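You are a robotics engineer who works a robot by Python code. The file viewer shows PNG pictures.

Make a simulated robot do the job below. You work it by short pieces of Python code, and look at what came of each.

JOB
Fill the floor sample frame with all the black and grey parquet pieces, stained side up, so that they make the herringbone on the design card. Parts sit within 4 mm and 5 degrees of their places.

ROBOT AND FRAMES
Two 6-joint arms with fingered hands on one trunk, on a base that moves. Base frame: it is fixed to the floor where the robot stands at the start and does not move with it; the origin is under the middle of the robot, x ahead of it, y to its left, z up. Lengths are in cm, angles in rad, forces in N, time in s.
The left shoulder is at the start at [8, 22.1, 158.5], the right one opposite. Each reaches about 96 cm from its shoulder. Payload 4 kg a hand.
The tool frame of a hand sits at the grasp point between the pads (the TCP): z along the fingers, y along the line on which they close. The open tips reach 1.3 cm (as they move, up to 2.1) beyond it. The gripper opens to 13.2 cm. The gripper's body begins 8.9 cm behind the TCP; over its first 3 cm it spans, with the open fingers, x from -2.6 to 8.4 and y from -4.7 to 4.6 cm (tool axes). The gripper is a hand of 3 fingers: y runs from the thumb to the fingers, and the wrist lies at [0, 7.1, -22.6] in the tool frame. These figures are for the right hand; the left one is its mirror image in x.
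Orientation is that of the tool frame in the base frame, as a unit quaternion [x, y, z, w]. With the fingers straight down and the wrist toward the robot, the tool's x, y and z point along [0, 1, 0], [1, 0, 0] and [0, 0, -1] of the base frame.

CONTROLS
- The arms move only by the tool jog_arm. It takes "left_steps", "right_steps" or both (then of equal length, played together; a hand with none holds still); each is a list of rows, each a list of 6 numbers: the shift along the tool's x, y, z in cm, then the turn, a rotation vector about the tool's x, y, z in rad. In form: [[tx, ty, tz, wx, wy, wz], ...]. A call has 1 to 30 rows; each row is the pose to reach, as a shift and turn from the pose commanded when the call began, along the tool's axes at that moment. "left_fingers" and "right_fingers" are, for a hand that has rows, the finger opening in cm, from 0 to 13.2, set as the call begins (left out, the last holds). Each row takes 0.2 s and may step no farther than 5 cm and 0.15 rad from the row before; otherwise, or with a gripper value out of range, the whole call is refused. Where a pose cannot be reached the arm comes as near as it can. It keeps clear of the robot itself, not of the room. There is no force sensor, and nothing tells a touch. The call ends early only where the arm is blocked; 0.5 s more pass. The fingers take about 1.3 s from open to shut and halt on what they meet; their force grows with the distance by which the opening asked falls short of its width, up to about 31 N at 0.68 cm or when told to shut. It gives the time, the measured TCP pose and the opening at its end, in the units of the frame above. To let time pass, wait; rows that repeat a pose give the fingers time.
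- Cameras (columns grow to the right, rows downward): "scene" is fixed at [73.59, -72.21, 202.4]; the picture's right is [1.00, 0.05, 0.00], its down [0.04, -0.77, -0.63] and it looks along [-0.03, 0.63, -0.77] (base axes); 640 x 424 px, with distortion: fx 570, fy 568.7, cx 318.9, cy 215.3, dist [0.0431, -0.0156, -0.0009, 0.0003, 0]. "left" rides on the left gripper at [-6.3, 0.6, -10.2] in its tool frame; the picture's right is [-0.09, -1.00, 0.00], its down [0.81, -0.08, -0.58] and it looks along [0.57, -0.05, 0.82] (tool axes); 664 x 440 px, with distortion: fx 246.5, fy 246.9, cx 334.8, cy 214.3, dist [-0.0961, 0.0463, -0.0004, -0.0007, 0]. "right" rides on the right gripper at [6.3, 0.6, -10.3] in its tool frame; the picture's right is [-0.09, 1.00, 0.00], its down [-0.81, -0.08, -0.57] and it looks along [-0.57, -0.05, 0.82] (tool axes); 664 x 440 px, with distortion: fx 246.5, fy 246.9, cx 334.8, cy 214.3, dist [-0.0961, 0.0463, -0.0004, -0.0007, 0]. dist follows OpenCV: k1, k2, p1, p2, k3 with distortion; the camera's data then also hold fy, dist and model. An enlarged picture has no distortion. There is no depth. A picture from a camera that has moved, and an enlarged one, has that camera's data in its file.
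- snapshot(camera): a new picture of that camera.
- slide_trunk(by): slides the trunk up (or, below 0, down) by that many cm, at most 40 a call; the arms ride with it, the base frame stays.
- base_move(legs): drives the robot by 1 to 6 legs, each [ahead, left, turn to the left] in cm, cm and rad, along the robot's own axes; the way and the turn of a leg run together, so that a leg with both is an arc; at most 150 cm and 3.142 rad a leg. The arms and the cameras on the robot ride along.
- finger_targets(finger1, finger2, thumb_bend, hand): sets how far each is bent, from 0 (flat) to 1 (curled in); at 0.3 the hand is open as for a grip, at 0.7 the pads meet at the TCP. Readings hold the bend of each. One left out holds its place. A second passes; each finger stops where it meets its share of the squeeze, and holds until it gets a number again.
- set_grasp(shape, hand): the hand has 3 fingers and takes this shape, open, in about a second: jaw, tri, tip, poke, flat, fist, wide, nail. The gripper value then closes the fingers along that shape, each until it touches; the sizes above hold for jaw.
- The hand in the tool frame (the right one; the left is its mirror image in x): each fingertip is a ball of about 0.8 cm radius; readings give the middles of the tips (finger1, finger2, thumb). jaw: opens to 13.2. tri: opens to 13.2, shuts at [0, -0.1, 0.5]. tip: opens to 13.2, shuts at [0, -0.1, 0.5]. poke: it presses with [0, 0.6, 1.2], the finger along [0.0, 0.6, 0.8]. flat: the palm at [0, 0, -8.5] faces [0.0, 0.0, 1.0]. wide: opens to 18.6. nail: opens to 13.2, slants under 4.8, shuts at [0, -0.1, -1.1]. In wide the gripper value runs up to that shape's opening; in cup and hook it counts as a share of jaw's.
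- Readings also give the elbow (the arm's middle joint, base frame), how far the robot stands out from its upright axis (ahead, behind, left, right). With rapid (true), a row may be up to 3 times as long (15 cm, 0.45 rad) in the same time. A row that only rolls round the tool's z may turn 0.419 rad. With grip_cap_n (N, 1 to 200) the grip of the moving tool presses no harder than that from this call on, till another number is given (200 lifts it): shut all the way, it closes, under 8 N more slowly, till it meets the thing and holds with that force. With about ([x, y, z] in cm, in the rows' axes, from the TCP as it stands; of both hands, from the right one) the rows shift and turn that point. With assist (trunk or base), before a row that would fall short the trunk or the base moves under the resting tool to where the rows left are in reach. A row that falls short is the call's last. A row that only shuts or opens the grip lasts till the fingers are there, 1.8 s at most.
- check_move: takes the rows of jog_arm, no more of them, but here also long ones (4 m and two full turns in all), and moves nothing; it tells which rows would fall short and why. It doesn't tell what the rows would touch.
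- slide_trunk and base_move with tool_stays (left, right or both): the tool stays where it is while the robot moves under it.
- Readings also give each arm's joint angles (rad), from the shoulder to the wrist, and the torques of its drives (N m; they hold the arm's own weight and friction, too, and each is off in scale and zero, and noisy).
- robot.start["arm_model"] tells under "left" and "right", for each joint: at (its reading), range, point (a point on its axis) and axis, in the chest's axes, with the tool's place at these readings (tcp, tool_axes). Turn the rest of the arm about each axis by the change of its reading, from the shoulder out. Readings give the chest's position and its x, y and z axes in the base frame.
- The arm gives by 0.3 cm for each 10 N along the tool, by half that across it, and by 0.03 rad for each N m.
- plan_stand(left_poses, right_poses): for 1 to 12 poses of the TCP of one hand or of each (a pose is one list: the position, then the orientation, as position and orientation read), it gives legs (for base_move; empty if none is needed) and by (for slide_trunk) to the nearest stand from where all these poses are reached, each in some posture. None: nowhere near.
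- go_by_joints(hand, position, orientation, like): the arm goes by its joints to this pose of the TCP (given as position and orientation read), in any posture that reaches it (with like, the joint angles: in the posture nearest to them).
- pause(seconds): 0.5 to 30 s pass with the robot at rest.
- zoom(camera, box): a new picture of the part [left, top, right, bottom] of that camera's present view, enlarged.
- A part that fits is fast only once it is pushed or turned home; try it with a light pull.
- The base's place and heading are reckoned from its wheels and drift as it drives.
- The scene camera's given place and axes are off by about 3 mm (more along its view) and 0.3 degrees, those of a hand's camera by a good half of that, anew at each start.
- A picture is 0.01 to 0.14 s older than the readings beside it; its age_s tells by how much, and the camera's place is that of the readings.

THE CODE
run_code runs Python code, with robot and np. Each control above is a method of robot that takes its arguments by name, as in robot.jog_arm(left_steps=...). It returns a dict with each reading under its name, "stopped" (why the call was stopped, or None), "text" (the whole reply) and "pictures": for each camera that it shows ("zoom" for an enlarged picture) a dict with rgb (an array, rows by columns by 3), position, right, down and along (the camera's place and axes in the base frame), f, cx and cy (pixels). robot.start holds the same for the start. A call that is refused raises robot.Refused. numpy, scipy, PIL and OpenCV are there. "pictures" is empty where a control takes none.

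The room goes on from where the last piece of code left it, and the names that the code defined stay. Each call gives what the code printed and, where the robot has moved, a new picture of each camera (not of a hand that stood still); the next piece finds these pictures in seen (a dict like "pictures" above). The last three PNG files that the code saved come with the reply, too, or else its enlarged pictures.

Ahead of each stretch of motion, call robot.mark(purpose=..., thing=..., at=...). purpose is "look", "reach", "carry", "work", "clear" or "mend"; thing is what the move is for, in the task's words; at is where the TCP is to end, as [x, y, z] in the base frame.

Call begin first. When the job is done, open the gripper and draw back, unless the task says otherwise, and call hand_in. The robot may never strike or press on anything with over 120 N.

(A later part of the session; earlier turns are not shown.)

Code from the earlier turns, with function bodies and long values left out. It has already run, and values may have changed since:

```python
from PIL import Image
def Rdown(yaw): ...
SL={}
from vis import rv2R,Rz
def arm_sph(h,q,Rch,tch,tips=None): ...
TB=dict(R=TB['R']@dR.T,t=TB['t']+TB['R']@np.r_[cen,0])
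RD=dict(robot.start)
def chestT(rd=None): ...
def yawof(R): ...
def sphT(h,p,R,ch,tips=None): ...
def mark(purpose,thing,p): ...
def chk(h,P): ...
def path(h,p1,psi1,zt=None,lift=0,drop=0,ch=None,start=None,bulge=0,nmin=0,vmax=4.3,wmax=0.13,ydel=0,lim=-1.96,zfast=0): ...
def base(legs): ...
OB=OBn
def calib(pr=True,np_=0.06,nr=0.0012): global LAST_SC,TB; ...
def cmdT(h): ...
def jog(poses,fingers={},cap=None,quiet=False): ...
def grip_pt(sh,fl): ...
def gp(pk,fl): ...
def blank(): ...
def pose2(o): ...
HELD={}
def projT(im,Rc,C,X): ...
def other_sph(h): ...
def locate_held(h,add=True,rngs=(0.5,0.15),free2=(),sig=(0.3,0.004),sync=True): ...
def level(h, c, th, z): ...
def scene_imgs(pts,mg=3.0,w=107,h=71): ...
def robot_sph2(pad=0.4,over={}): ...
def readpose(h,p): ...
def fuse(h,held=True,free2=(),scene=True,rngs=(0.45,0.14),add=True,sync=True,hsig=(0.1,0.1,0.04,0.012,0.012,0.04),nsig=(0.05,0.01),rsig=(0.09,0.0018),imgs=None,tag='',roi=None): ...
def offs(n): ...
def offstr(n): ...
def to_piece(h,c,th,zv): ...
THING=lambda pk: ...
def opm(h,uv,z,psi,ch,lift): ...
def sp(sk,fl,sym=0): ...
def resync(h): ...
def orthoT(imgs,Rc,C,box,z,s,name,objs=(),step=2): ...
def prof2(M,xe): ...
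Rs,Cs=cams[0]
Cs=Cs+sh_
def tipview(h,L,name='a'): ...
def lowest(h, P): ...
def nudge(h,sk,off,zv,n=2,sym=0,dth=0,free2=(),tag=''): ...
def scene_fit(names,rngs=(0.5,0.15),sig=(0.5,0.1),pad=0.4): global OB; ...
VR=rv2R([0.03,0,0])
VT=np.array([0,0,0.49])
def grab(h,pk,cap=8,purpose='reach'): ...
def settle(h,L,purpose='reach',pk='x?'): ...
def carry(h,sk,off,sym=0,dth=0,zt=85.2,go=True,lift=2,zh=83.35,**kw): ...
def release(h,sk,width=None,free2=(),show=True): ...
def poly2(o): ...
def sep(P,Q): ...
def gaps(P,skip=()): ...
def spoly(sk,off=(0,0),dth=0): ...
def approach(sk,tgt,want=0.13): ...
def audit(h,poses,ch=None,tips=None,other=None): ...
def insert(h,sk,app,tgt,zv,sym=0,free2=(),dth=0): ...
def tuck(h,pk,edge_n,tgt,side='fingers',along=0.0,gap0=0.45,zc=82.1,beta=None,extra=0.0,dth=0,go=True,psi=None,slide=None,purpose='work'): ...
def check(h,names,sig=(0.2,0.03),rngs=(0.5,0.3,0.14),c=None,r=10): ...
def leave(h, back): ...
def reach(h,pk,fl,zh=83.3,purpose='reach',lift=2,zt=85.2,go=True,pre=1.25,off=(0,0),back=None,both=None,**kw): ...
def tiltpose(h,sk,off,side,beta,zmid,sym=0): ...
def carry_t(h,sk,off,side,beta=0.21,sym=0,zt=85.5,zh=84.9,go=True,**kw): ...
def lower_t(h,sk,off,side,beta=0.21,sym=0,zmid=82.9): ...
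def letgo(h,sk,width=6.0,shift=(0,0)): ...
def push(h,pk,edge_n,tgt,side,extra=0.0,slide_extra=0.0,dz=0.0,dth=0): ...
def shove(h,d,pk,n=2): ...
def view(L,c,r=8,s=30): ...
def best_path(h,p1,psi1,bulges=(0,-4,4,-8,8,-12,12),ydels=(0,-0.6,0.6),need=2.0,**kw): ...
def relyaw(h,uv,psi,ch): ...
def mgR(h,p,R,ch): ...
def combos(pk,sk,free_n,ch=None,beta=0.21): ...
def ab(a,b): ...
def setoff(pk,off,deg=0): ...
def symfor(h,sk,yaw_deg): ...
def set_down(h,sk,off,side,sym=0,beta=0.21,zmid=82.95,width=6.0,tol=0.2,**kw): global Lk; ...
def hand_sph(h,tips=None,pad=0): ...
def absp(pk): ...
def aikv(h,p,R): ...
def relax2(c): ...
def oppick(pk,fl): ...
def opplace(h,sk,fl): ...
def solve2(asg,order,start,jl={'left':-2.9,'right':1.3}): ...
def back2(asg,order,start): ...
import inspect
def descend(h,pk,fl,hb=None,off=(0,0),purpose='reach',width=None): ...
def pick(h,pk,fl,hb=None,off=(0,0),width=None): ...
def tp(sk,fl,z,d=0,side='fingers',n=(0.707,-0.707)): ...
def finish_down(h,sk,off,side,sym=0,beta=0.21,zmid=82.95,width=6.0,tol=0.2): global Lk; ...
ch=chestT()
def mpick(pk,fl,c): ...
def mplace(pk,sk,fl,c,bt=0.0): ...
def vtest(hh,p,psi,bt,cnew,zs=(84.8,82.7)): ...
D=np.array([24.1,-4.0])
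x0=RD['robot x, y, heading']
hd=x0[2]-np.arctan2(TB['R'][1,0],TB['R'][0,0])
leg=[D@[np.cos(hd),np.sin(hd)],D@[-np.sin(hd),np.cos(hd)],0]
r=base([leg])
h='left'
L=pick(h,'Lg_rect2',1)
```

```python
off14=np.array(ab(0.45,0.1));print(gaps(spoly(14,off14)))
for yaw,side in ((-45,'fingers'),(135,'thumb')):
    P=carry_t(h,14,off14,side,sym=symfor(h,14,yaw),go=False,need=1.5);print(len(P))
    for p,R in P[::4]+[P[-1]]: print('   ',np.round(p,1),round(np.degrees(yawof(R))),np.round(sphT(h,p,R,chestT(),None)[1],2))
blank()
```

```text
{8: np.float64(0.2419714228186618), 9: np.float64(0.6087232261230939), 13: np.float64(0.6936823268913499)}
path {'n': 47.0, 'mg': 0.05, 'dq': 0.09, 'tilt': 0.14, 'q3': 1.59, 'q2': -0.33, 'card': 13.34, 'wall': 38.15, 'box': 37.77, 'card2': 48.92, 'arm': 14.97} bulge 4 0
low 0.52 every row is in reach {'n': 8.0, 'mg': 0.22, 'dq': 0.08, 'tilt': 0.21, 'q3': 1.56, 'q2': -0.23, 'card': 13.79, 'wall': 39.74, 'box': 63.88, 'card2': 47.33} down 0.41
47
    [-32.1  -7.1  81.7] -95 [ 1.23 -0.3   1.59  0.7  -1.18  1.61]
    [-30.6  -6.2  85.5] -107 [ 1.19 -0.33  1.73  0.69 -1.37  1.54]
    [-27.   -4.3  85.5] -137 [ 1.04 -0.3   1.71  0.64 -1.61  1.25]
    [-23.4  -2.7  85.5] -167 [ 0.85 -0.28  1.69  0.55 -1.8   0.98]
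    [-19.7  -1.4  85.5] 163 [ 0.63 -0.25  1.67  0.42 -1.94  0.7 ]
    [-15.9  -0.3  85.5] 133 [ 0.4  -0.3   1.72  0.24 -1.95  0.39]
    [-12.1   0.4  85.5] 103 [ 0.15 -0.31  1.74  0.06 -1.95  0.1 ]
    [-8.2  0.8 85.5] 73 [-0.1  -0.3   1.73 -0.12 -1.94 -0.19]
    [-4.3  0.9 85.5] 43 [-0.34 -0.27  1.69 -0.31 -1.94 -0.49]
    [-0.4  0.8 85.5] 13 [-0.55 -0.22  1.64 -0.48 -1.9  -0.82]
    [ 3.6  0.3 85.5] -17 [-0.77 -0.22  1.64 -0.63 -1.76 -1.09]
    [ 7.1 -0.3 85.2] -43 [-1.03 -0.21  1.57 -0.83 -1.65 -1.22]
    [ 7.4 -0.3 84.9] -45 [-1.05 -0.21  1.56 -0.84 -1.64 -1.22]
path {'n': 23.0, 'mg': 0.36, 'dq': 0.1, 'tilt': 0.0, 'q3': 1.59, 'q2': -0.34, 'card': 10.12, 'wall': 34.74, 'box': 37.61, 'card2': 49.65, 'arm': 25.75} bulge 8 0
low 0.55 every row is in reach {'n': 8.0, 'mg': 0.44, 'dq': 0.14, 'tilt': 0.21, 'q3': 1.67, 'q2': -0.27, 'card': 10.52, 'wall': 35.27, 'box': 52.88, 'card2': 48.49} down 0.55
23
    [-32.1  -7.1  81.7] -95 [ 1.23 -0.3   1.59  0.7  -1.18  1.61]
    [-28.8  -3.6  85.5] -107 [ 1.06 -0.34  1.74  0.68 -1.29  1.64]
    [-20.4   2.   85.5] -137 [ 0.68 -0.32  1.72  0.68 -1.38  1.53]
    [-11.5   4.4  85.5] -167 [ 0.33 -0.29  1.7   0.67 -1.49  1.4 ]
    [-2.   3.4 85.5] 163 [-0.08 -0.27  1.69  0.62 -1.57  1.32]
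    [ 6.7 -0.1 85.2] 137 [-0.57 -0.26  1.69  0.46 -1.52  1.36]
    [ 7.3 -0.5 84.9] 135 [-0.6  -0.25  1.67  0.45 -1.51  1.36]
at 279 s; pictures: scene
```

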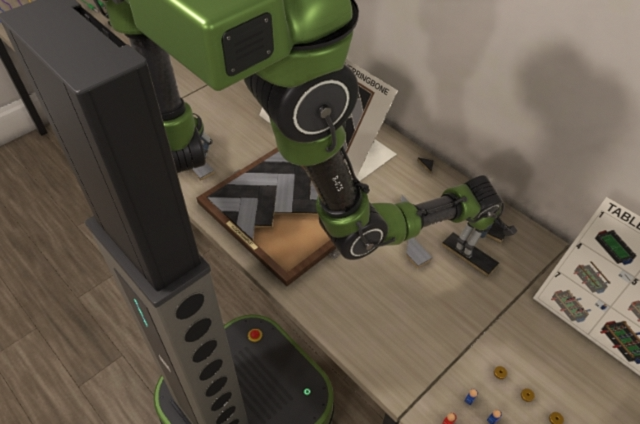

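```python
off14=np.array(ab(0.42,0.08));sy=symfor(h,14,135)
ok=set_down(h,14,off14,'thumb',sym=sy,need=1.5);print(ok,absp('Lg_rect2') if ok else None)
```

```text
path {'n': 23.0, 'mg': 0.36, 'dq': 0.1, 'tilt': 0.0, 'q3': 1.59, 'q2': -0.34, 'card': 10.11, 'wall': 34.74, 'box': 37.61, 'card2': 49.68, 'arm': 25.78} bulge 8 0
low 0.55 every row is in reach {'n': 8.0, 'mg': 0.44, 'dq': 0.14, 'tilt': 0.21, 'q3': 1.68, 'q2': -0.27, 'card': 10.52, 'wall': 35.26, 'box': 52.85, 'card2': 48.52} down 0.55
  w 4.38
left hover tool [ 7.27 -0.29 84.85] -cmd [ 0.03  0.16 -0.05] [0.001 0.    0.002] -read [-0.04 -0.06 -0.02] sd [0.009 0.016 0.008] n 303 res 0.43 scene 25 0.15
  held [-0.1  -0.05  1.04] slip [-0.02 -0.06  0.  ] [-0.007 -0.005 -0.001] | piece [ 7.2200e+00 -1.0100e-01 -1.3498e+02] z 83.82 up [ 0.142 -0.155] sd [0.012 0.018 0.02 ]
left down tool [ 7.09 -0.51 82.97] -cmd [-0.09 -0.08  0.02] [ 0.006  0.008 -0.007] -read [-0.17 -0.06 -0.04] sd [0.008 0.012 0.006] n 346 res 0.30 scene 26 0.12
  held [-0.1  -0.05  1.04] slip [-0.    0.   -0.01] [-0.001  0.001  0.001] | piece [   7.041   -0.316 -135.542] z 81.94 up [ 0.149 -0.162] sd [0.012 0.015 0.019]
  OFF [ 0.25 -0.32] w 4.38
  gaps {8: 0.11, 9: 0.55, 13: 0.69}
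left let go tool [ 7.1 -0.5 83. ] -cmd [0.   0.01 0.03] [-0.001 -0.001  0.   ] -read [-0.17 -0.04 -0.05] sd [0.006 0.01  0.006] n 399 res 0.63 scene 36 0.28
   Lg_rect2 14 moved [ 0.007 -0.011] 0.14 sd [0.009 0.011] OFF [ 0.26 -0.33 -0.35] n 132 36
  edge residuals [-0.     0.011  0.019] {8: 0.11, 9: 0.53, 13: 0.65}
True (np.float64(0.4140521868493702), np.float64(-0.04781581279952952))
at 286 s; pictures: scene, left, a.png
```

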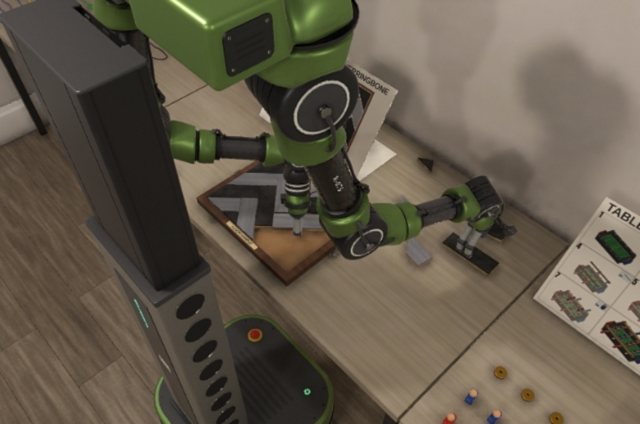

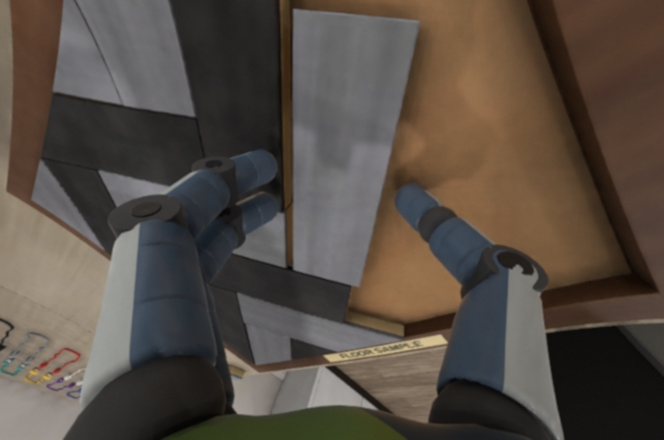

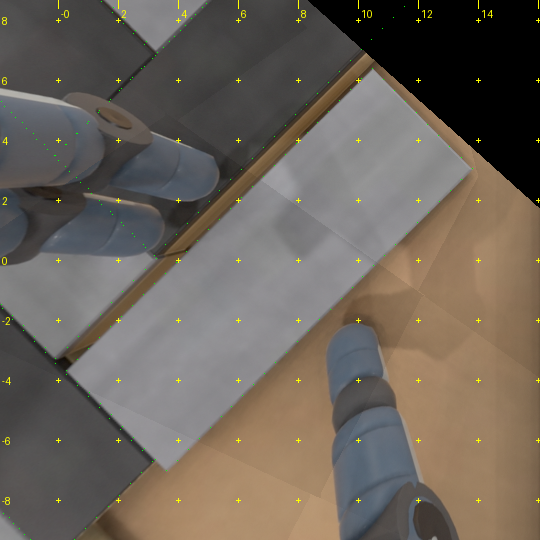

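```python
push(h,'Lg_rect2',-45,ab(-0.18,-0.12),'thumb',extra=0.28,dz=-0.1);print(RD['left_fingertips'],RD['left_grip_width']);L=check(h,['Lg_rect2','Rb_rect2','Rb_rect3']);print([absp(n) for n in ['Lg_rect2']])
```

```text
push from gap 0.59 by [-0.71  0.61] tip z 82.06
[[-1.16, 3.81, 0.5], [1.2, 3.86, 0.42], [-0.04, -4.03, 0.39]] 6.08
left check tool [ 6.07  0.49 82.93] -cmd [ 0.1  -0.04  0.02] [-0.002 -0.004  0.   ] -read [-0.05 -0.02 -0.03] sd [0.01  0.015 0.007] n 268 res 0.21 scene 42 0.33
   Lg_rect2 14 moved [0.087 0.004] -0.13 sd [0.011 0.016] OFF [-0.13  0.05 -0.13] n 71 24
   Rb_rect2 13 moved [0. 0.] 0.00 sd [0.2 0.2] OFF [-0.16  0.07 -0.06] n 0 0
   Rb_rect3 8 moved [ 0.003 -0.002] 0.13 sd [0.142 0.141] OFF [-0.15  0.09 -0.24] n 16 18
   gaps 14 {8: 0.08, 9: 0.02, 13: 0.13}
   gaps 13 {9: 0.03, 10: -0.0, 12: 0.0, 14: 0.13, 'B': 0.02}
   gaps 8 {3: 0.02, 4: -0.01, 7: 0.04, 9: 0.08, 14: 0.08}
[(np.float64(-0.12175520951377984), np.float64(-0.055838946357778585))]
at 287 s; pictures: scene, left, chk.png
```

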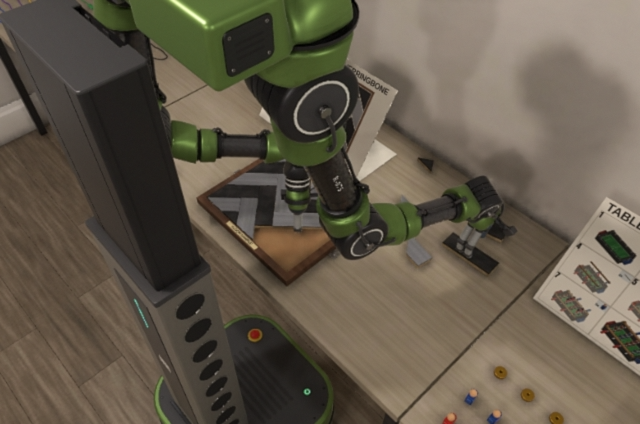

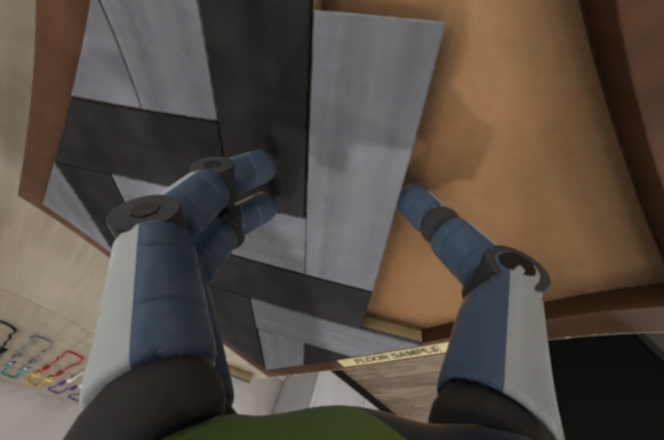

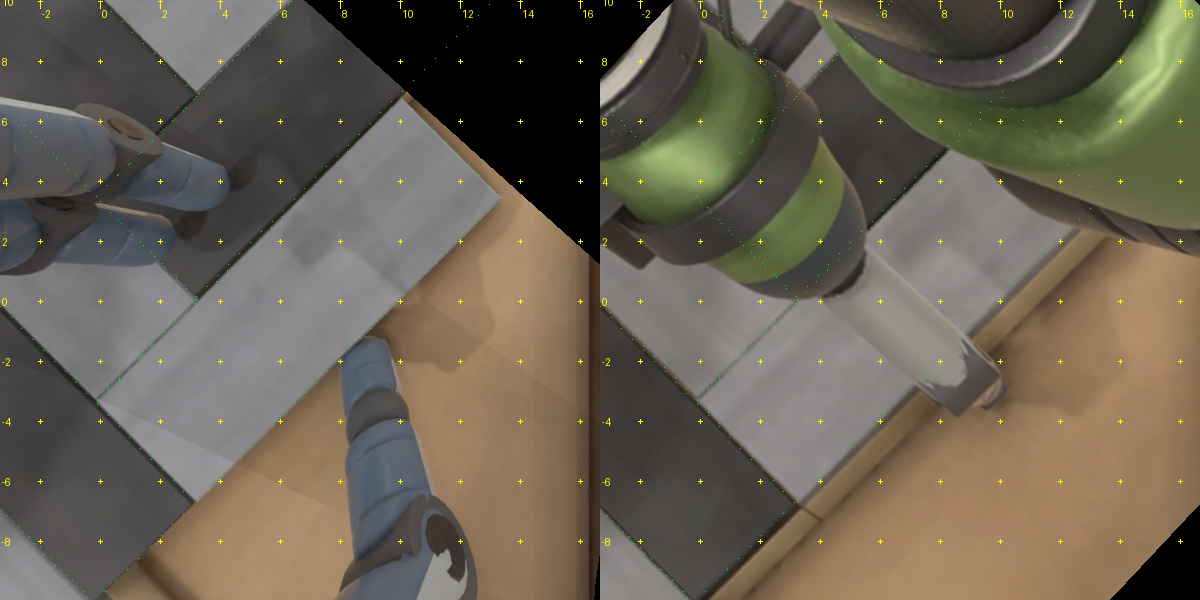

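```python
ch=chestT()
for fl,bt in ((1,-0.21),(1,-0.12),(0,0.1)):
    p,psi=sp(16,fl);p=p+np.array([0.5,0.5]);R=Rdown(psi)@rv2R([bt,0,0])
    print(fl,bt,vtest('left',p,psi,bt,ch[1],(84.9,82.8)),[np.round(sphT('left',np.r_[p,z],R,ch,None)[1],2) for z in (84.9,82.8)])
o=OB['Lg_st1'];sh16=o['R'][:2,:2]@[-0.7,0];print(sh16,gp('Lg_st1',1))
P,wd=reach(h,'Lg_st1',1,back=(0.3,-0.3),off=sh16,go=False);print(len(P),wd);blank()
```

```text
1 -0.21 ok [array([-0.95, -0.38,  1.77,  0.46, -1.33,  1.66]), array([-0.95, -0.36,  1.7 ,  0.47, -1.27,  1.63])]
1 -0.12 ok [array([-0.86, -0.38,  1.77,  0.56, -1.36,  1.55]), array([-0.86, -0.37,  1.69,  0.57, -1.31,  1.52])]
0 0.1 ok [array([-1.33, -0.27,  1.64, -0.65, -1.8 , -1.01]), array([-1.33, -0.25,  1.56, -0.64, -1.75, -0.97])]
[-0.69960409  0.02353976] (array([-34.16633657, -15.64928746]), np.float64(-1.604430890749832))
path {'n': 21.0, 'mg': 0.28, 'dq': 0.16, 'tilt': 0.17, 'q3': 1.63, 'q2': -0.32, 'card': 14.54, 'wall': 34.31, 'box': 37.69, 'card2': 49.4, 'arm': 23.98} bulge -12 0
low 0.86 every row is in reach
22 5.97
at 287 s; pictures: scene
```

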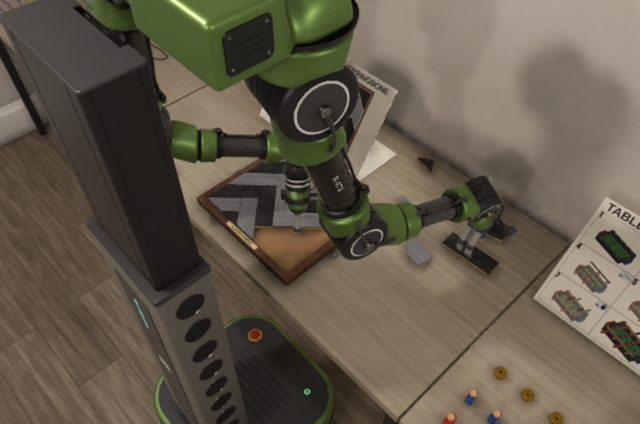

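```python
h='left';L=reach(h,'Lg_st1',1,back=(0.3,-0.3),off=sh16);L=pick(h,'Lg_st1',1,off=sh16)
h='right';L=pick(h,'Rb_rect1',0);view(L,OB['Rb_rect1']['t'],9)
```

```text
path {'n': 21.0, 'mg': 0.28, 'dq': 0.16, 'tilt': 0.17, 'q3': 1.63, 'q2': -0.32, 'card': 14.54, 'wall': 34.31, 'box': 37.69, 'card2': 49.4, 'arm': 23.98} bulge -12 0
low 0.86 every row is in reach
left over piece tool [-34.76 -15.84  83.28] -cmd [ 0.1  -0.21 -0.02] [ 0.004 -0.004  0.005] -read [ 0.06  0.07 -0.02] sd [0.012 0.007 0.021] n 167 res 0.37 scene 0 
left at piece tool [-34.87 -15.66  80.99] -cmd [ 0.   -0.03 -0.06] [-0.004  0.003 -0.003] -read [ 0.12  0.02 -0.06] sd [0.012 0.006 0.018] n 152 res 0.29 scene 0 
  off grip [0.   0.03 0.06] tilt [-0.004 -0.003  0.003]
left gripped tool [-34.87 -15.62  81.02] -cmd [-0.    0.04  0.04] [-0.001  0.002  0.   ] -read [ 0.11  0.06 -0.02] sd [0.051 0.034 0.039] n 136 res 0.30 scene 0 
  held [1.3  0.27 0.96] slip [ 0.    0.04 -0.  ] [ 0.002 -0.     0.002] | piece [-33.586 -15.939  -2.01 ] z 80.06 up [ 0.002 -0.001] sd [0.054 0.033 0.043]
  w 4.38 [[-1.2, 2.93, 0.54], [1.22, 3.0, 0.46], [0.03, -3.03, 0.46]] tip out [0.56 0.63 0.68] tip height [1.02 1.09 0.88]
right at piece tool [44.3  25.5  80.98] -cmd [-0.02 -0.04  0.1 ] [-0.    -0.002 -0.001] -read [-0.1  -0.17  0.02] sd [0.006 0.004 0.008] n 272 res 0.29 scene 0 
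  off grip [-0.02  0.04 -0.1 ] tilt [-0.     0.002  0.001]
right gripped tool [44.31 25.51 80.8 ] -cmd [ 0.02  0.01 -0.08] [0. 0. 0.] -read [-0.14 -0.11 -0.01] sd [0.01  0.014 0.015] n 249 res 0.31 scene 81 0.13
  held [ 0.   -0.01  0.77] slip [-0.02  0.03 -0.09] [ 0.005 -0.    -0.   ] | piece [  44.317   25.521 -177.301] z 80.03 up [ 0.001 -0.005] sd [0.011 0.015 0.018]
  w 4.42 [[1.17, 3.07, 0.46], [-1.15, 2.97, 0.55], [0.02, -3.04, 0.35]] tip out [0.71 0.61 0.68] tip height [0.91 0.81 0.8 ]
at 298 s; pictures: scene, right, left, a.png
```

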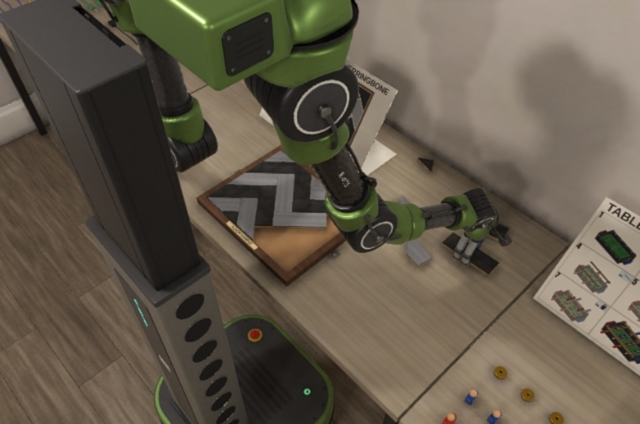

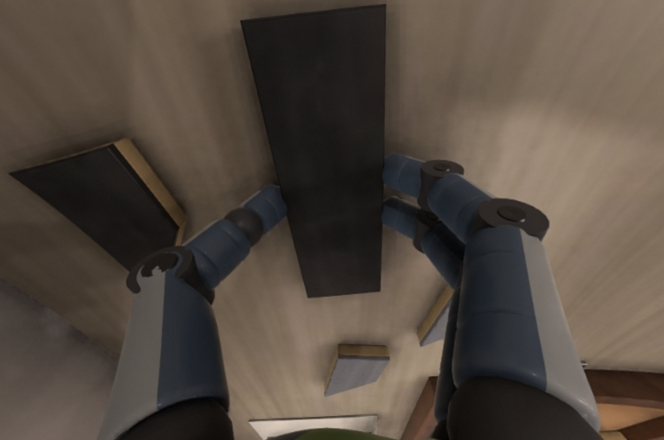

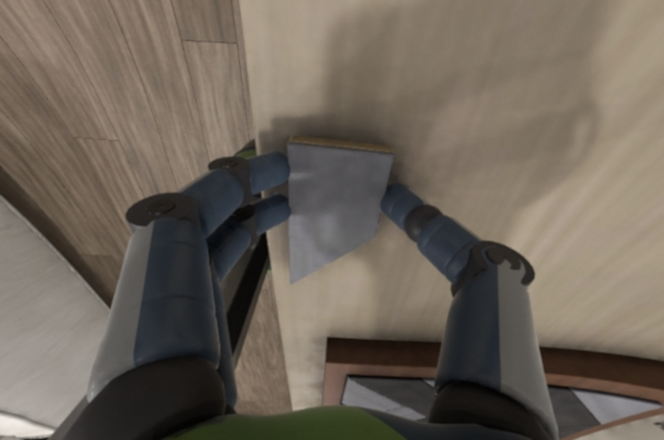

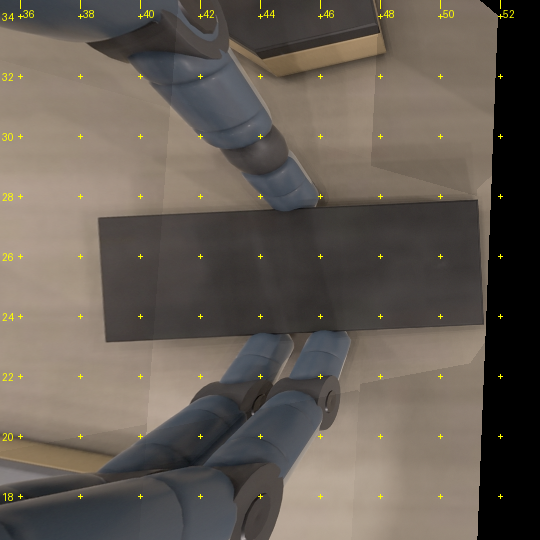

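```python
h='right';off15=np.array(ab(0.03,0.14));print(off15,gaps(spoly(15,off15)));sy=symfor(h,15,135)
L=carry_t(h,15,off15,'thumb',sym=sy,need=1.5)
L=lower_t(h,15,off15,'thumb',sym=sy,zmid=83.05);o=L['objs']['Rb_rect1'];print(gaps(poly2(o)));view(L,np.r_[SL[15]['c'],82.5],9)
```

```text
[0.12020815 0.07778175] {7: np.float64(0.2559545235892067), 8: np.float64(0.27165815383979286), 14: np.float64(0.22611678458375817), 'F': np.float64(0.16790008964373193)}
path {'n': 35.0, 'mg': 0.05, 'dq': 0.14, 'tilt': 0.14, 'q3': 1.04, 'q2': -0.1, 'card': 14.56, 'wall': 15.92, 'box': 70.27, 'card2': 8.74, 'arm': 8.39} bulge 0 0
path {'n': 35.0, 'mg': 0.05, 'dq': 0.14, 'tilt': 0.16, 'q3': 1.04, 'q2': -0.12, 'card': 14.82, 'wall': 15.92, 'box': 70.27, 'card2': 8.74, 'arm': 8.34} bulge 0 0
path {'n': 35.0, 'mg': 0.05, 'dq': 0.14, 'tilt': 0.18, 'q3': 1.05, 'q2': -0.13, 'card': 15.1, 'wall': 15.92, 'box': 70.27, 'card2': 8.74, 'arm': 8.3} bulge 0 0
path {'n': 35.0, 'mg': 0.05, 'dq': 0.14, 'tilt': 0.2, 'q3': 1.05, 'q2': -0.15, 'card': 15.37, 'wall': 15.92, 'box': 70.27, 'card2': 8.74, 'arm': 8.19} bulge 0 0
low 0.25 every row is in reach {'n': 8.0, 'mg': 0.07, 'dq': 0.08, 'tilt': 0.38, 'q3': 1.61, 'q2': -0.24, 'card': 20.58, 'wall': 40.24, 'box': 74.26, 'card2': 41.97} down 0.19
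  w 4.28
right hover tool [ 7.15 -6.83 84.84] -cmd [ 0.13 -0.01  0.14] [0.004 0.003 0.002] -read [-0.16 -0.08  0.  ] sd [0.014 0.008 0.011] n 434 res 0.30 scene 26 0.48
  held [ 0.01 -0.11  0.8 ] slip [ 0.01 -0.1   0.03] [-0.005  0.005 -0.   ] | piece [ 7.011 -6.742 45.274] z 84.05 up [ 0.249 -0.212] sd [0.015 0.011 0.016]
right down tool [ 6.9  -6.76 82.72] -cmd [-0.06 -0.02 -0.13] [-0.002 -0.003  0.003] -read [-0.13 -0.06  0.04] sd [0.015 0.009 0.01 ] n 413 res 0.36 scene 16 1.62
  held [ 0.02 -0.08  0.71] slip [ 0.    0.03 -0.09] [0.002 0.016 0.006] | piece [ 6.845 -6.723 45.042] z 82.01 up [ 0.156 -0.131] sd [0.017 0.011 0.021]
  OFF [0.06 0.07] w 4.28
{7: np.float64(0.20929740120454632), 8: np.float64(0.28678281357411883), 14: np.float64(0.23420811580538015), 'F': np.float64(0.18276505027694867)}
at 307 s; pictures: scene, right, a.png
```

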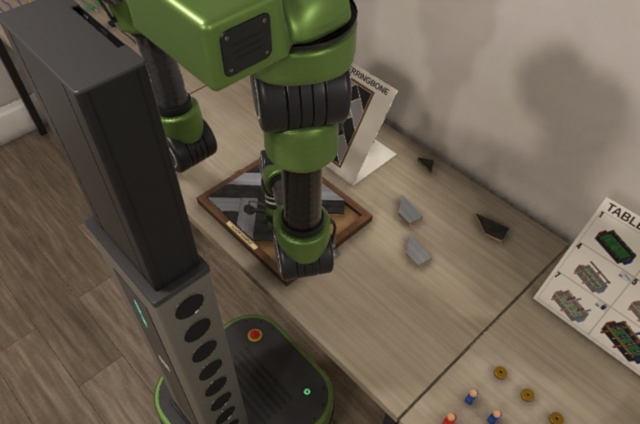

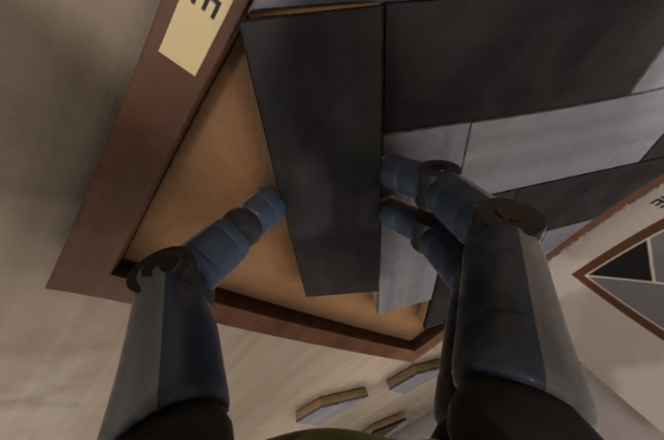

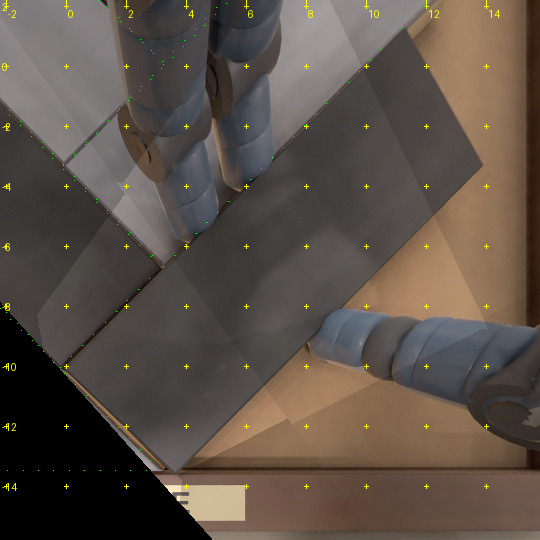

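```python
L=letgo(h,15,6.0);view(L,OB['Rb_rect1']['t'],9);print(offs('Rb_rect1'),absp('Rb_rect1'))
```

```text
right let go tool [ 6.84 -6.73 82.8 ] -cmd [-0.06  0.03  0.09] [-0.001 -0.001 -0.   ] -read [-0.1  -0.01  0.02] sd [0.013 0.008 0.008] n 376 res 0.33 scene 6 0.74
   Rb_rect1 15 moved [ 0.022 -0.045] 0.06 sd [0.014 0.015] OFF [ 0.08  0.02 -0.  ] n 93 6
  edge residuals [-0.004  0.003  0.009] {7: 0.19, 8: 0.28, 14: 0.24, 'F': 0.11}
[ 0.07893799  0.02074432 -0.00332132] (np.float64(0.0411491405096311), np.float64(0.07048603558506729))
at 308 s; pictures: scene, right, a.png
```

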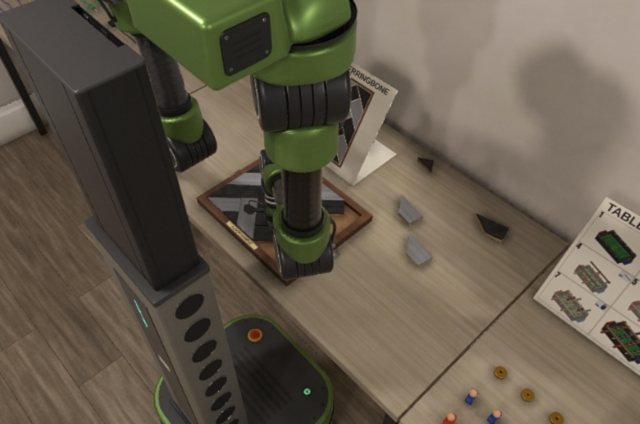

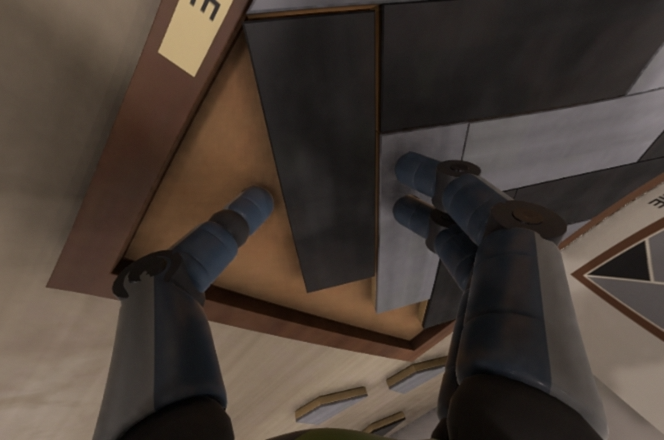

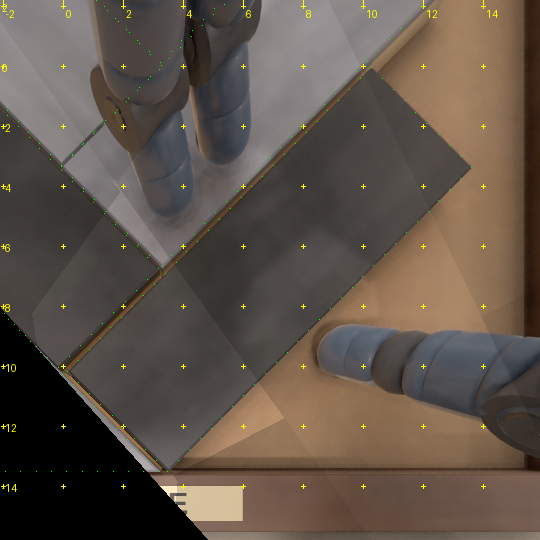

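```python
push(h,'Rb_rect1',-45,ab(-0.2,-0.1),'thumb',extra=0.42,slide_extra=-0.3);print(RD['right_fingertips'],RD['right_grip_width']);L=check(h,['Rb_rect1','Lg_rect2']);print([absp(n) for n in ['Rb_rect1','Lg_rect2']])
```

```text
push from gap 0.43 by [-0.84  0.18] tip z 82.01
[[1.22, 3.77, 0.48], [-1.08, 3.79, 0.41], [-0.02, -4.12, 0.38]] 6.11
right check tool [ 5.83 -6.4  82.81] -cmd [ 0.14 -0.14  0.01] [-0.003 -0.005  0.   ] -read [-0.07 -0.01 -0.01] sd [0.016 0.007 0.01 ] n 348 res 0.16 scene 7 0.23
   Rb_rect1 15 moved [0.132 0.041] -0.48 sd [0.014 0.016] OFF [-0.08  0.11 -0.48] n 74 7
   Lg_rect2 14 moved [-0.019  0.013] -0.00 sd [0.039 0.04 ] OFF [-0.14  0.06 -0.13] n 32 0
   gaps 15 {7: 0.13, 8: 0.07, 14: 0.08, 'F': 0.23}
   gaps 14 {8: 0.08, 9: 0.0, 13: 0.1, 15: 0.08}
[(np.float64(-0.1358817439205535), np.float64(0.022667508113711224)), (np.float64(-0.14437298643869917), np.float64(-0.0604091380681172))]
at 309 s; pictures: scene, right, chk.png
```

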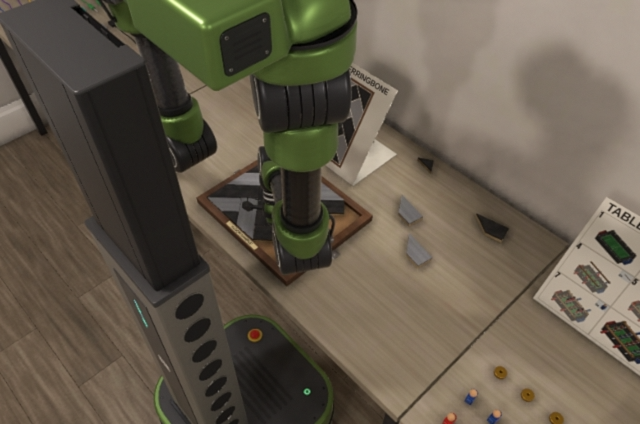

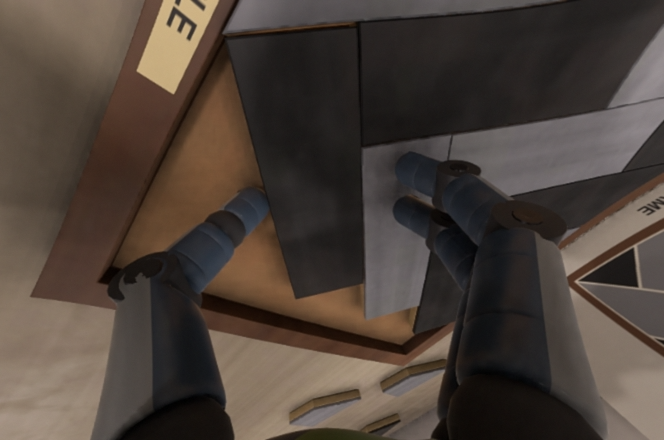

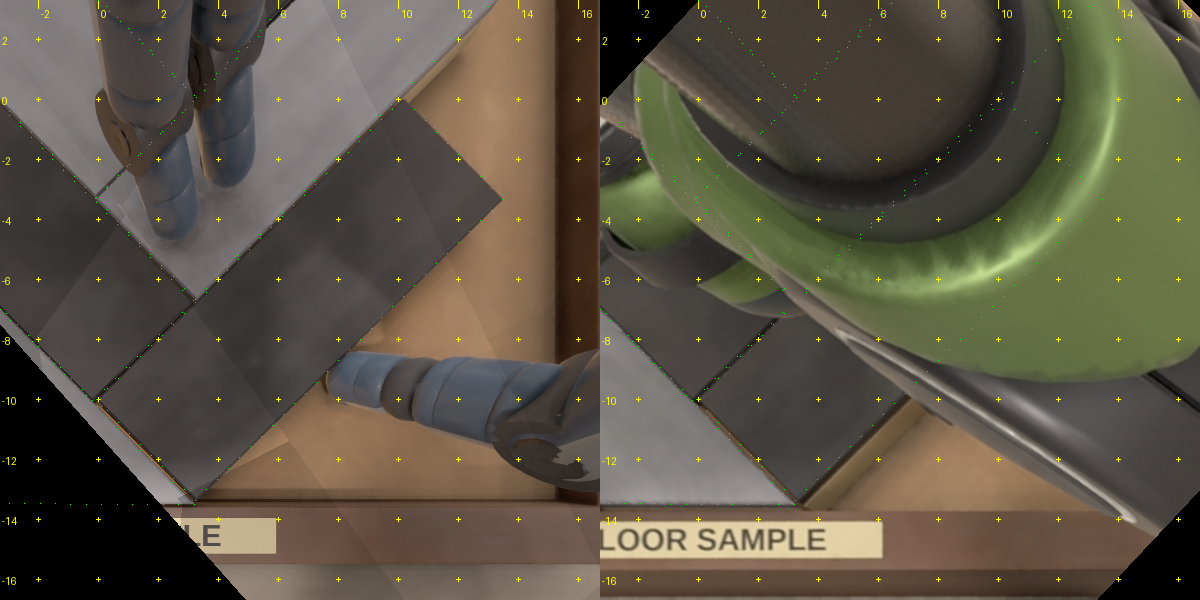

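```python
ch=chestT(); print(np.round(ch[1],1))
Hsave=dict(HELD);HELD.clear()
for zc in (120,123,126,128,130,134):
    c=(ch[0],np.r_[ch[1][:2],zc])
    for hh,pk in (('left','Lb_big'),('right','Rb_tri')):
        uv,ps=gp(pk,1);w=grip_pt(OB[pk]['sh'],1)[1]+1.25;tips=[[1.2,w/2+.8,.5],[-1.2,w/2+.8,.5],[0,-w/2-.9,.4]]
        print(zc,pk,np.round(uv,1),round(np.degrees(ps)),audit(hh,[(np.r_[uv,z],Rdown(ps)) for z in (80.85,83.3,85.5)],ch=c,tips=tips))
HELD.update(Hsave);blank()
```

```text
[ 12.1 -30.5 155.1]
120 Lb_big [-43.9  42.2] -96 {'n': 3.0, 'mg': 0.5, 'dq': 0.06, 'tilt': 0.0, 'q3': 0.77, 'q2': 0.97, 'card': 1.46, 'wall': -0.68, 'box': 14.09, 'card2': 75.68}
120 Rb_tri [15.9 43.2] -103 {'n': 3.0, 'mg': 0.35, 'dq': 0.05, 'tilt': 0.0, 'q3': 1.11, 'q2': 0.8, 'card': 1.76, 'wall': -1.48, 'box': 75.24, 'card2': 32.15}
123 Lb_big [-43.9  42.2] -96 {'n': 3.0, 'mg': 0.53, 'dq': 0.07, 'tilt': 0.0, 'q3': 0.69, 'q2': 0.97, 'card': 1.57, 'wall': -0.69, 'box': 14.09, 'card2': 76.01}
123 Rb_tri [15.9 43.2] -103 {'n': 3.0, 'mg': 0.38, 'dq': 0.06, 'tilt': 0.0, 'q3': 1.06, 'q2': 0.78, 'card': 1.76, 'wall': -1.49, 'box': 75.23, 'card2': 32.16}
126 Lb_big [-43.9  42.2] -96 {'n': 3.0, 'mg': 0.53, 'dq': 0.1, 'tilt': 0.0, 'q3': 0.57, 'q2': 0.97, 'card': 1.7, 'wall': -0.7, 'box': 14.08, 'card2': 76.35}
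126 Rb_tri [15.9 43.2] -103 {'n': 3.0, 'mg': 0.4, 'dq': 0.06, 'tilt': 0.0, 'q3': 0.99, 'q2': 0.76, 'card': 1.75, 'wall': -1.5, 'box': 75.23, 'card2': 32.17}
128 Lb_big [-43.9  42.2] -96 {'n': 3.0, 'mg': 0.41, 'dq': 0.14, 'tilt': 0.0, 'q3': 0.45, 'q2': 0.97, 'card': 1.83, 'wall': -0.71, 'box': 14.08, 'card2': 76.64}
128 Rb_tri [15.9 43.2] -103 {'n': 3.0, 'mg': 0.42, 'dq': 0.06, 'tilt': 0.0, 'q3': 0.94, 'q2': 0.76, 'card': 1.75, 'wall': -1.51, 'box': 75.22, 'card2': 32.18}
130 Lb_big [-43.9  42.2] -96 {'mg': -1, 'ok': False}
130 Rb_tri [15.9 43.2] -103 {'n': 3.0, 'mg': 0.44, 'dq': 0.07, 'tilt': 0.0, 'q3': 0.88, 'q2': 0.76, 'card': 1.74, 'wall': -1.52, 'box': 75.22, 'card2': 32.19}
134 Lb_big [-43.9  42.2] -96 {'mg': -1, 'ok': False}
134 Rb_tri [15.9 43.2] -103 {'n': 3.0, 'mg': 0.48, 'dq': 0.1, 'tilt': 0.0, 'q3': 0.73, 'q2': 0.76, 'card': 1.73, 'wall': -1.53, 'box': 75.21, 'card2': 32.18}
at 309 s; pictures: none, as the robot has not moved
```

```python
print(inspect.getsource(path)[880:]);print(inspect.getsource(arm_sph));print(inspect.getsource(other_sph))
orthoT(scene_imgs(np.array([16,45,80.]),9),Rs,Cs,(2,30,34,54),79.72,36,'b',[OB['Rb_tri']],2)
```

```text
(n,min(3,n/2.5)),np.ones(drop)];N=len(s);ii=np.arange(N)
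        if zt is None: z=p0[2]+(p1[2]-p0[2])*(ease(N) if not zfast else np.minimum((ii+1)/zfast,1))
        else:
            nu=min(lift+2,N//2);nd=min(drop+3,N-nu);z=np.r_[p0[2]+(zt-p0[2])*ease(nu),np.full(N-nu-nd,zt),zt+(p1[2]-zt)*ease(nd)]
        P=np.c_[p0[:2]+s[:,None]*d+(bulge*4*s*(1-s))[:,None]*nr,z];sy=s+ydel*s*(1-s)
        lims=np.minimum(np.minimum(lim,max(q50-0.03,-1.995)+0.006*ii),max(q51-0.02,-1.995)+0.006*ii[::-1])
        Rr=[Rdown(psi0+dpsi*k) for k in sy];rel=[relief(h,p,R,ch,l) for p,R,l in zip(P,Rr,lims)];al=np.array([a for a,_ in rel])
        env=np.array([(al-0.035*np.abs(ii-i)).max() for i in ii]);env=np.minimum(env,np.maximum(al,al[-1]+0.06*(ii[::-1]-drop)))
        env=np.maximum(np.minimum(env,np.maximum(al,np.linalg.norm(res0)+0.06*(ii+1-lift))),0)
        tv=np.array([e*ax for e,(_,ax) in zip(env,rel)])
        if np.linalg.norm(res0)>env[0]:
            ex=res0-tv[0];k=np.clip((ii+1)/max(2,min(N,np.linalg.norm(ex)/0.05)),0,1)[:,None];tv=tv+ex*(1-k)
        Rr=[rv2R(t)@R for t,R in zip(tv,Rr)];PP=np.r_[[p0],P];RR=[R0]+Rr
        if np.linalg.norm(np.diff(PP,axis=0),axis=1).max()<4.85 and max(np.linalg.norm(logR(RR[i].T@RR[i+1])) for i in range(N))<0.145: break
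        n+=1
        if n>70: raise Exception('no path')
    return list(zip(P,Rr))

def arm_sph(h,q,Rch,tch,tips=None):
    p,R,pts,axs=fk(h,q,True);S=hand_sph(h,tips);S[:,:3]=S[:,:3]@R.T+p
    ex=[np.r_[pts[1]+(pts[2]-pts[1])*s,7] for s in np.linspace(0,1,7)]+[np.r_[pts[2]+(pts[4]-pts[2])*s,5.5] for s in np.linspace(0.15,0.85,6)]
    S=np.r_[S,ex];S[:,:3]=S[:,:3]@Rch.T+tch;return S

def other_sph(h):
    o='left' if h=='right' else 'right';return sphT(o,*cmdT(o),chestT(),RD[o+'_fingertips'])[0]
at 309 s; pictures: b.png
```

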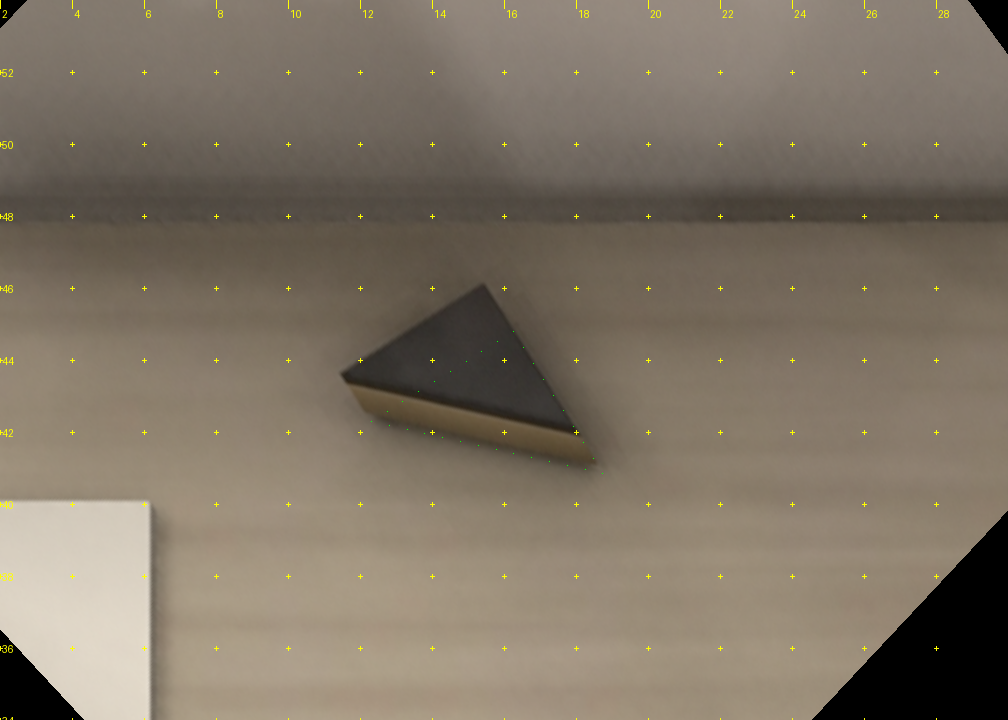

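```python
h='right';uv,ps=gp('Rb_tri',1);DZ=28.5;t=np.r_[uv+[1.5,-2.6],85.3+DZ]
p0,R0=cmdT(h);P0=[leave(h,np.array([0.3,-0.3])),(p0+[0.3,-0.3,2.0],R0)]
P=P0+best_path(h,t,ps,lift=0,drop=0,wmax=0.14,start=P0[-1],need=4);lo=lowest(h,P[1:]);tx=chk(h,P);print(lo,tx,len(P))
for p,R in P[::3]+[P[-1]]: print(np.round(p,1),round(np.degrees(yawof(R))),np.round(sphT(h,p,R,chestT(),None)[1],2))
S=sphT(h,*P[-1],chestT(),None)[0];p16,psi16=sp(16,1);print(audit('left',[(np.r_[p16,84],Rdown(psi16)@rv2R([-0.21,0,0]))],other=S));blank()
```

```text
path {'n': 18.0, 'mg': 0.05, 'dq': 0.22, 'tilt': 0.22, 'q3': 1.25, 'q2': -0.06, 'card': 9.16, 'wall': 0.99, 'box': 68.28, 'card2': 35.46, 'arm': 8.18} bulge 0 0
0.5990826198610222 every row is in reach 20
[ 6.1 -6.7 83.2] 135 [-1.06 -0.07  1.45  0.11 -1.84  0.26]
[ 6.7 -4.2 85.7] 141 [-0.99 -0.05  1.51  0.04 -1.94  0.07]
[ 8.8  4.7 90. ] 164 [-0.84 -0.    1.58 -0.31 -1.95 -0.5 ]
[11.  13.9 96.8] -172 [-0.71  0.14  1.59 -0.6  -1.93 -1.14]
[ 13.2  23.1 104.3] -148 [-0.58  0.33  1.55 -0.69 -1.79 -1.75]
[ 15.4  32.3 110.4] -124 [-0.44  0.51  1.45 -0.56 -1.57 -2.23]
[ 17.2  39.8 113.6] -105 [-0.34  0.67  1.27 -0.35 -1.36 -2.6 ]
[ 17.4  40.6 113.8] -103 [-0.33  0.69  1.25 -0.33 -1.34 -2.63]
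{'n': 1.0, 'mg': 0.71, 'dq': 0.0, 'tilt': 0.21, 'q3': 1.74, 'q2': -0.38, 'card': 27.57, 'wall': 51.69, 'box': 62.99, 'card2': 50.39, 'arm': 16.39}
at 309 s; pictures: scene
```

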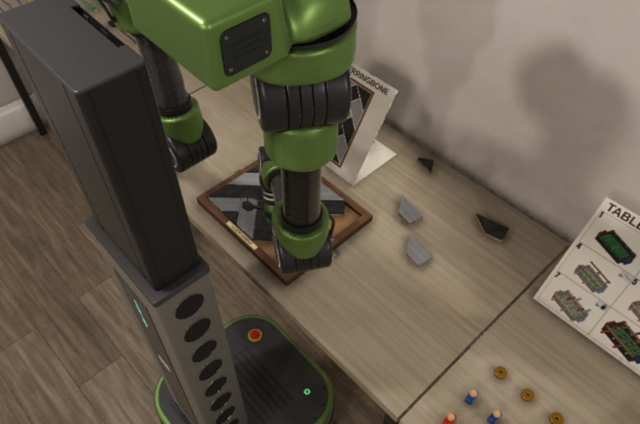

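```python
mark('reach',THING('Rb_tri'),t);jog({h:P})
h='left';off16=np.array(ab(-0.02,0.12));print(off16,gaps(spoly(16,off16)))
P=carry_t(h,16,off16,'thumb',need=1.5,go=False);print(len(P))
for p,R in P[::4]+[P[-1]]: print('   ',np.round(p,1),round(np.degrees(yawof(R))),round(np.arccos(-R[2,2]),2),np.round(sphT(h,p,R,chestT(),None)[1],2))
pt,Rt=tiltpose(h,16,off16,'thumb',0.21,82.95);
for w in (4.4,5.3):
    yf=(w+1.7)/2;print(w,'thumb',np.round(pt+Rt@VR.T@(np.array([0,-yf,0.39])-VT),2),'fingers',[np.round(pt+Rt@VR.T@(np.array([x,yf,0.51])-VT),2) for x in (-1.2,1.2)])
```

```text
right t 314.2 read [ 17.88  40.64 113.88] yaw -102.6 -cmd [0.47 0.09 0.08] [0.006 0.01  0.002] w 5.99 [[1.22, 3.77, 0.48], [-1.08, 3.79, 0.41], [-0.04, -3.81, 0.41]] zc 155.31
[0.07071068 0.09899495] {7: np.float64(0.3051108913825047), 15: np.float64(0.17514473560929567), 'F': np.float64(0.17254475058440732)}
path {'n': 23.0, 'mg': 0.28, 'dq': 0.16, 'tilt': 0.0, 'q3': 1.57, 'q2': -0.43, 'card': 19.29, 'wall': 40.25, 'box': 40.59, 'card2': 50.27, 'arm': 16.54} bulge 12 0
low 0.66 every row is in reach {'n': 8.0, 'mg': 0.53, 'dq': 0.21, 'tilt': 0.21, 'q3': 1.76, 'q2': -0.43, 'card': 20.87, 'wall': 41.53, 'box': 56.37, 'card2': 49.55} down 0.74
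23
    [-34.9 -15.6  81.7] -92 0.0 [ 1.59 -0.28  1.57  0.69 -1.37  1.36]
    [-30.9 -10.9  85.5] -105 0.0 [ 1.38 -0.36  1.75  0.68 -1.46  1.42]
    [-21.3  -3.4  85.5] -136 0.0 [ 0.87 -0.41  1.79  0.68 -1.46  1.39]
    [-11.   -0.9  85.5] -166 0.0 [ 0.38 -0.42  1.79  0.67 -1.48  1.35]
    [-0.2 -3.4 85.5] 163 0.04 [-0.2  -0.43  1.81  0.63 -1.45  1.39]
    [ 9.7 -9.7 85.2] 137 0.2 [-0.92 -0.38  1.78  0.47 -1.33  1.66]
    [ 10.4 -10.3  84.9] 135 0.21 [-0.97 -0.37  1.76  0.46 -1.32  1.67]
4.4 thumb [ 12.48 -12.37  82.32] fingers [array([ 9.12, -7.3 , 83.66]), array([ 7.42, -9.  , 83.66])]
5.3 thumb [ 12.78 -12.68  82.22] fingers [array([ 8.81, -6.99, 83.76]), array([ 7.11, -8.69, 83.76])]
at 314 s; pictures: scene, right
```

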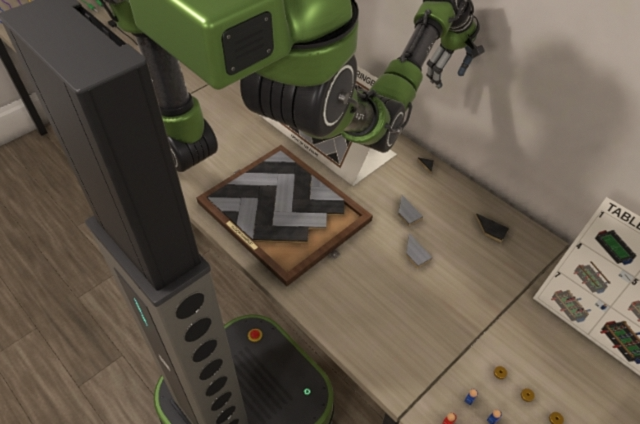

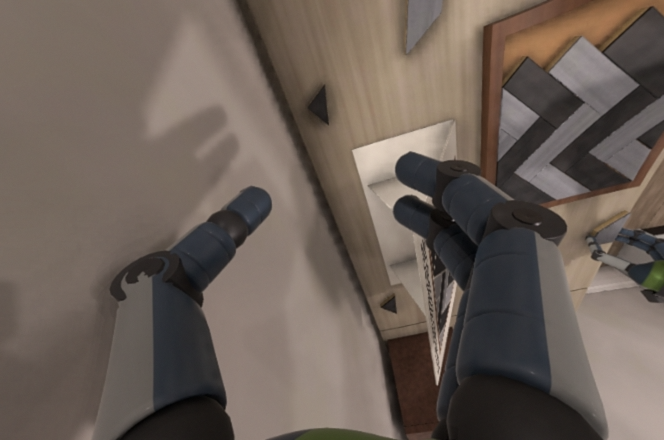

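```python
L=fuse('right',held=False,add=False,sync=False,tag='high');Rcr,Cr=L['Rc'],L['C']
zr=robot.zoom(camera='right',box=[120,40,330,200])['pictures']['zoom'];zs_=robot.zoom(camera='scene',box=[440,20,600,150])['pictures']['zoom']
def wallimg(z,Rc,C,vw,box=(-5,35,85,125),k=14):
    U,Z=np.meshgrid(np.arange(box[0],box[1],1/k),np.arange(box[3],box[2],-1/k));X=np.c_[U.ravel(),np.full(U.size,vw),Z.ravel()]
    px=projT(z,Rc,C,X).reshape(*U.shape,2).astype(np.float32);import cv2
    return cv2.remap(z['rgb'].astype(np.uint8),px[...,0],px[...,1],cv2.INTER_LINEAR)
A=wallimg(zr,Rcr,Cr,49.5);B=wallimg(zs_,Rs,Cs,49.5)
def st(I):
    g=I.mean(2);m=g>5;lo,hi=np.percentile(g[m],[8,98]);return np.clip((g-lo)/(hi-lo)*255,0,255).astype(np.uint8)
Image.fromarray(np.hstack([st(A),st(B)])).save('a.png')
```

```text
right high tool [ 17.82  40.49 113.91] -cmd [ 0.41 -0.06  0.11] [0.002 0.01  0.   ] -read [-0.04 -0.19 -0.03] sd [0.053 0.045 0.055] n 107 res 0.39 scene 0
at 314 s; pictures: a.png
```

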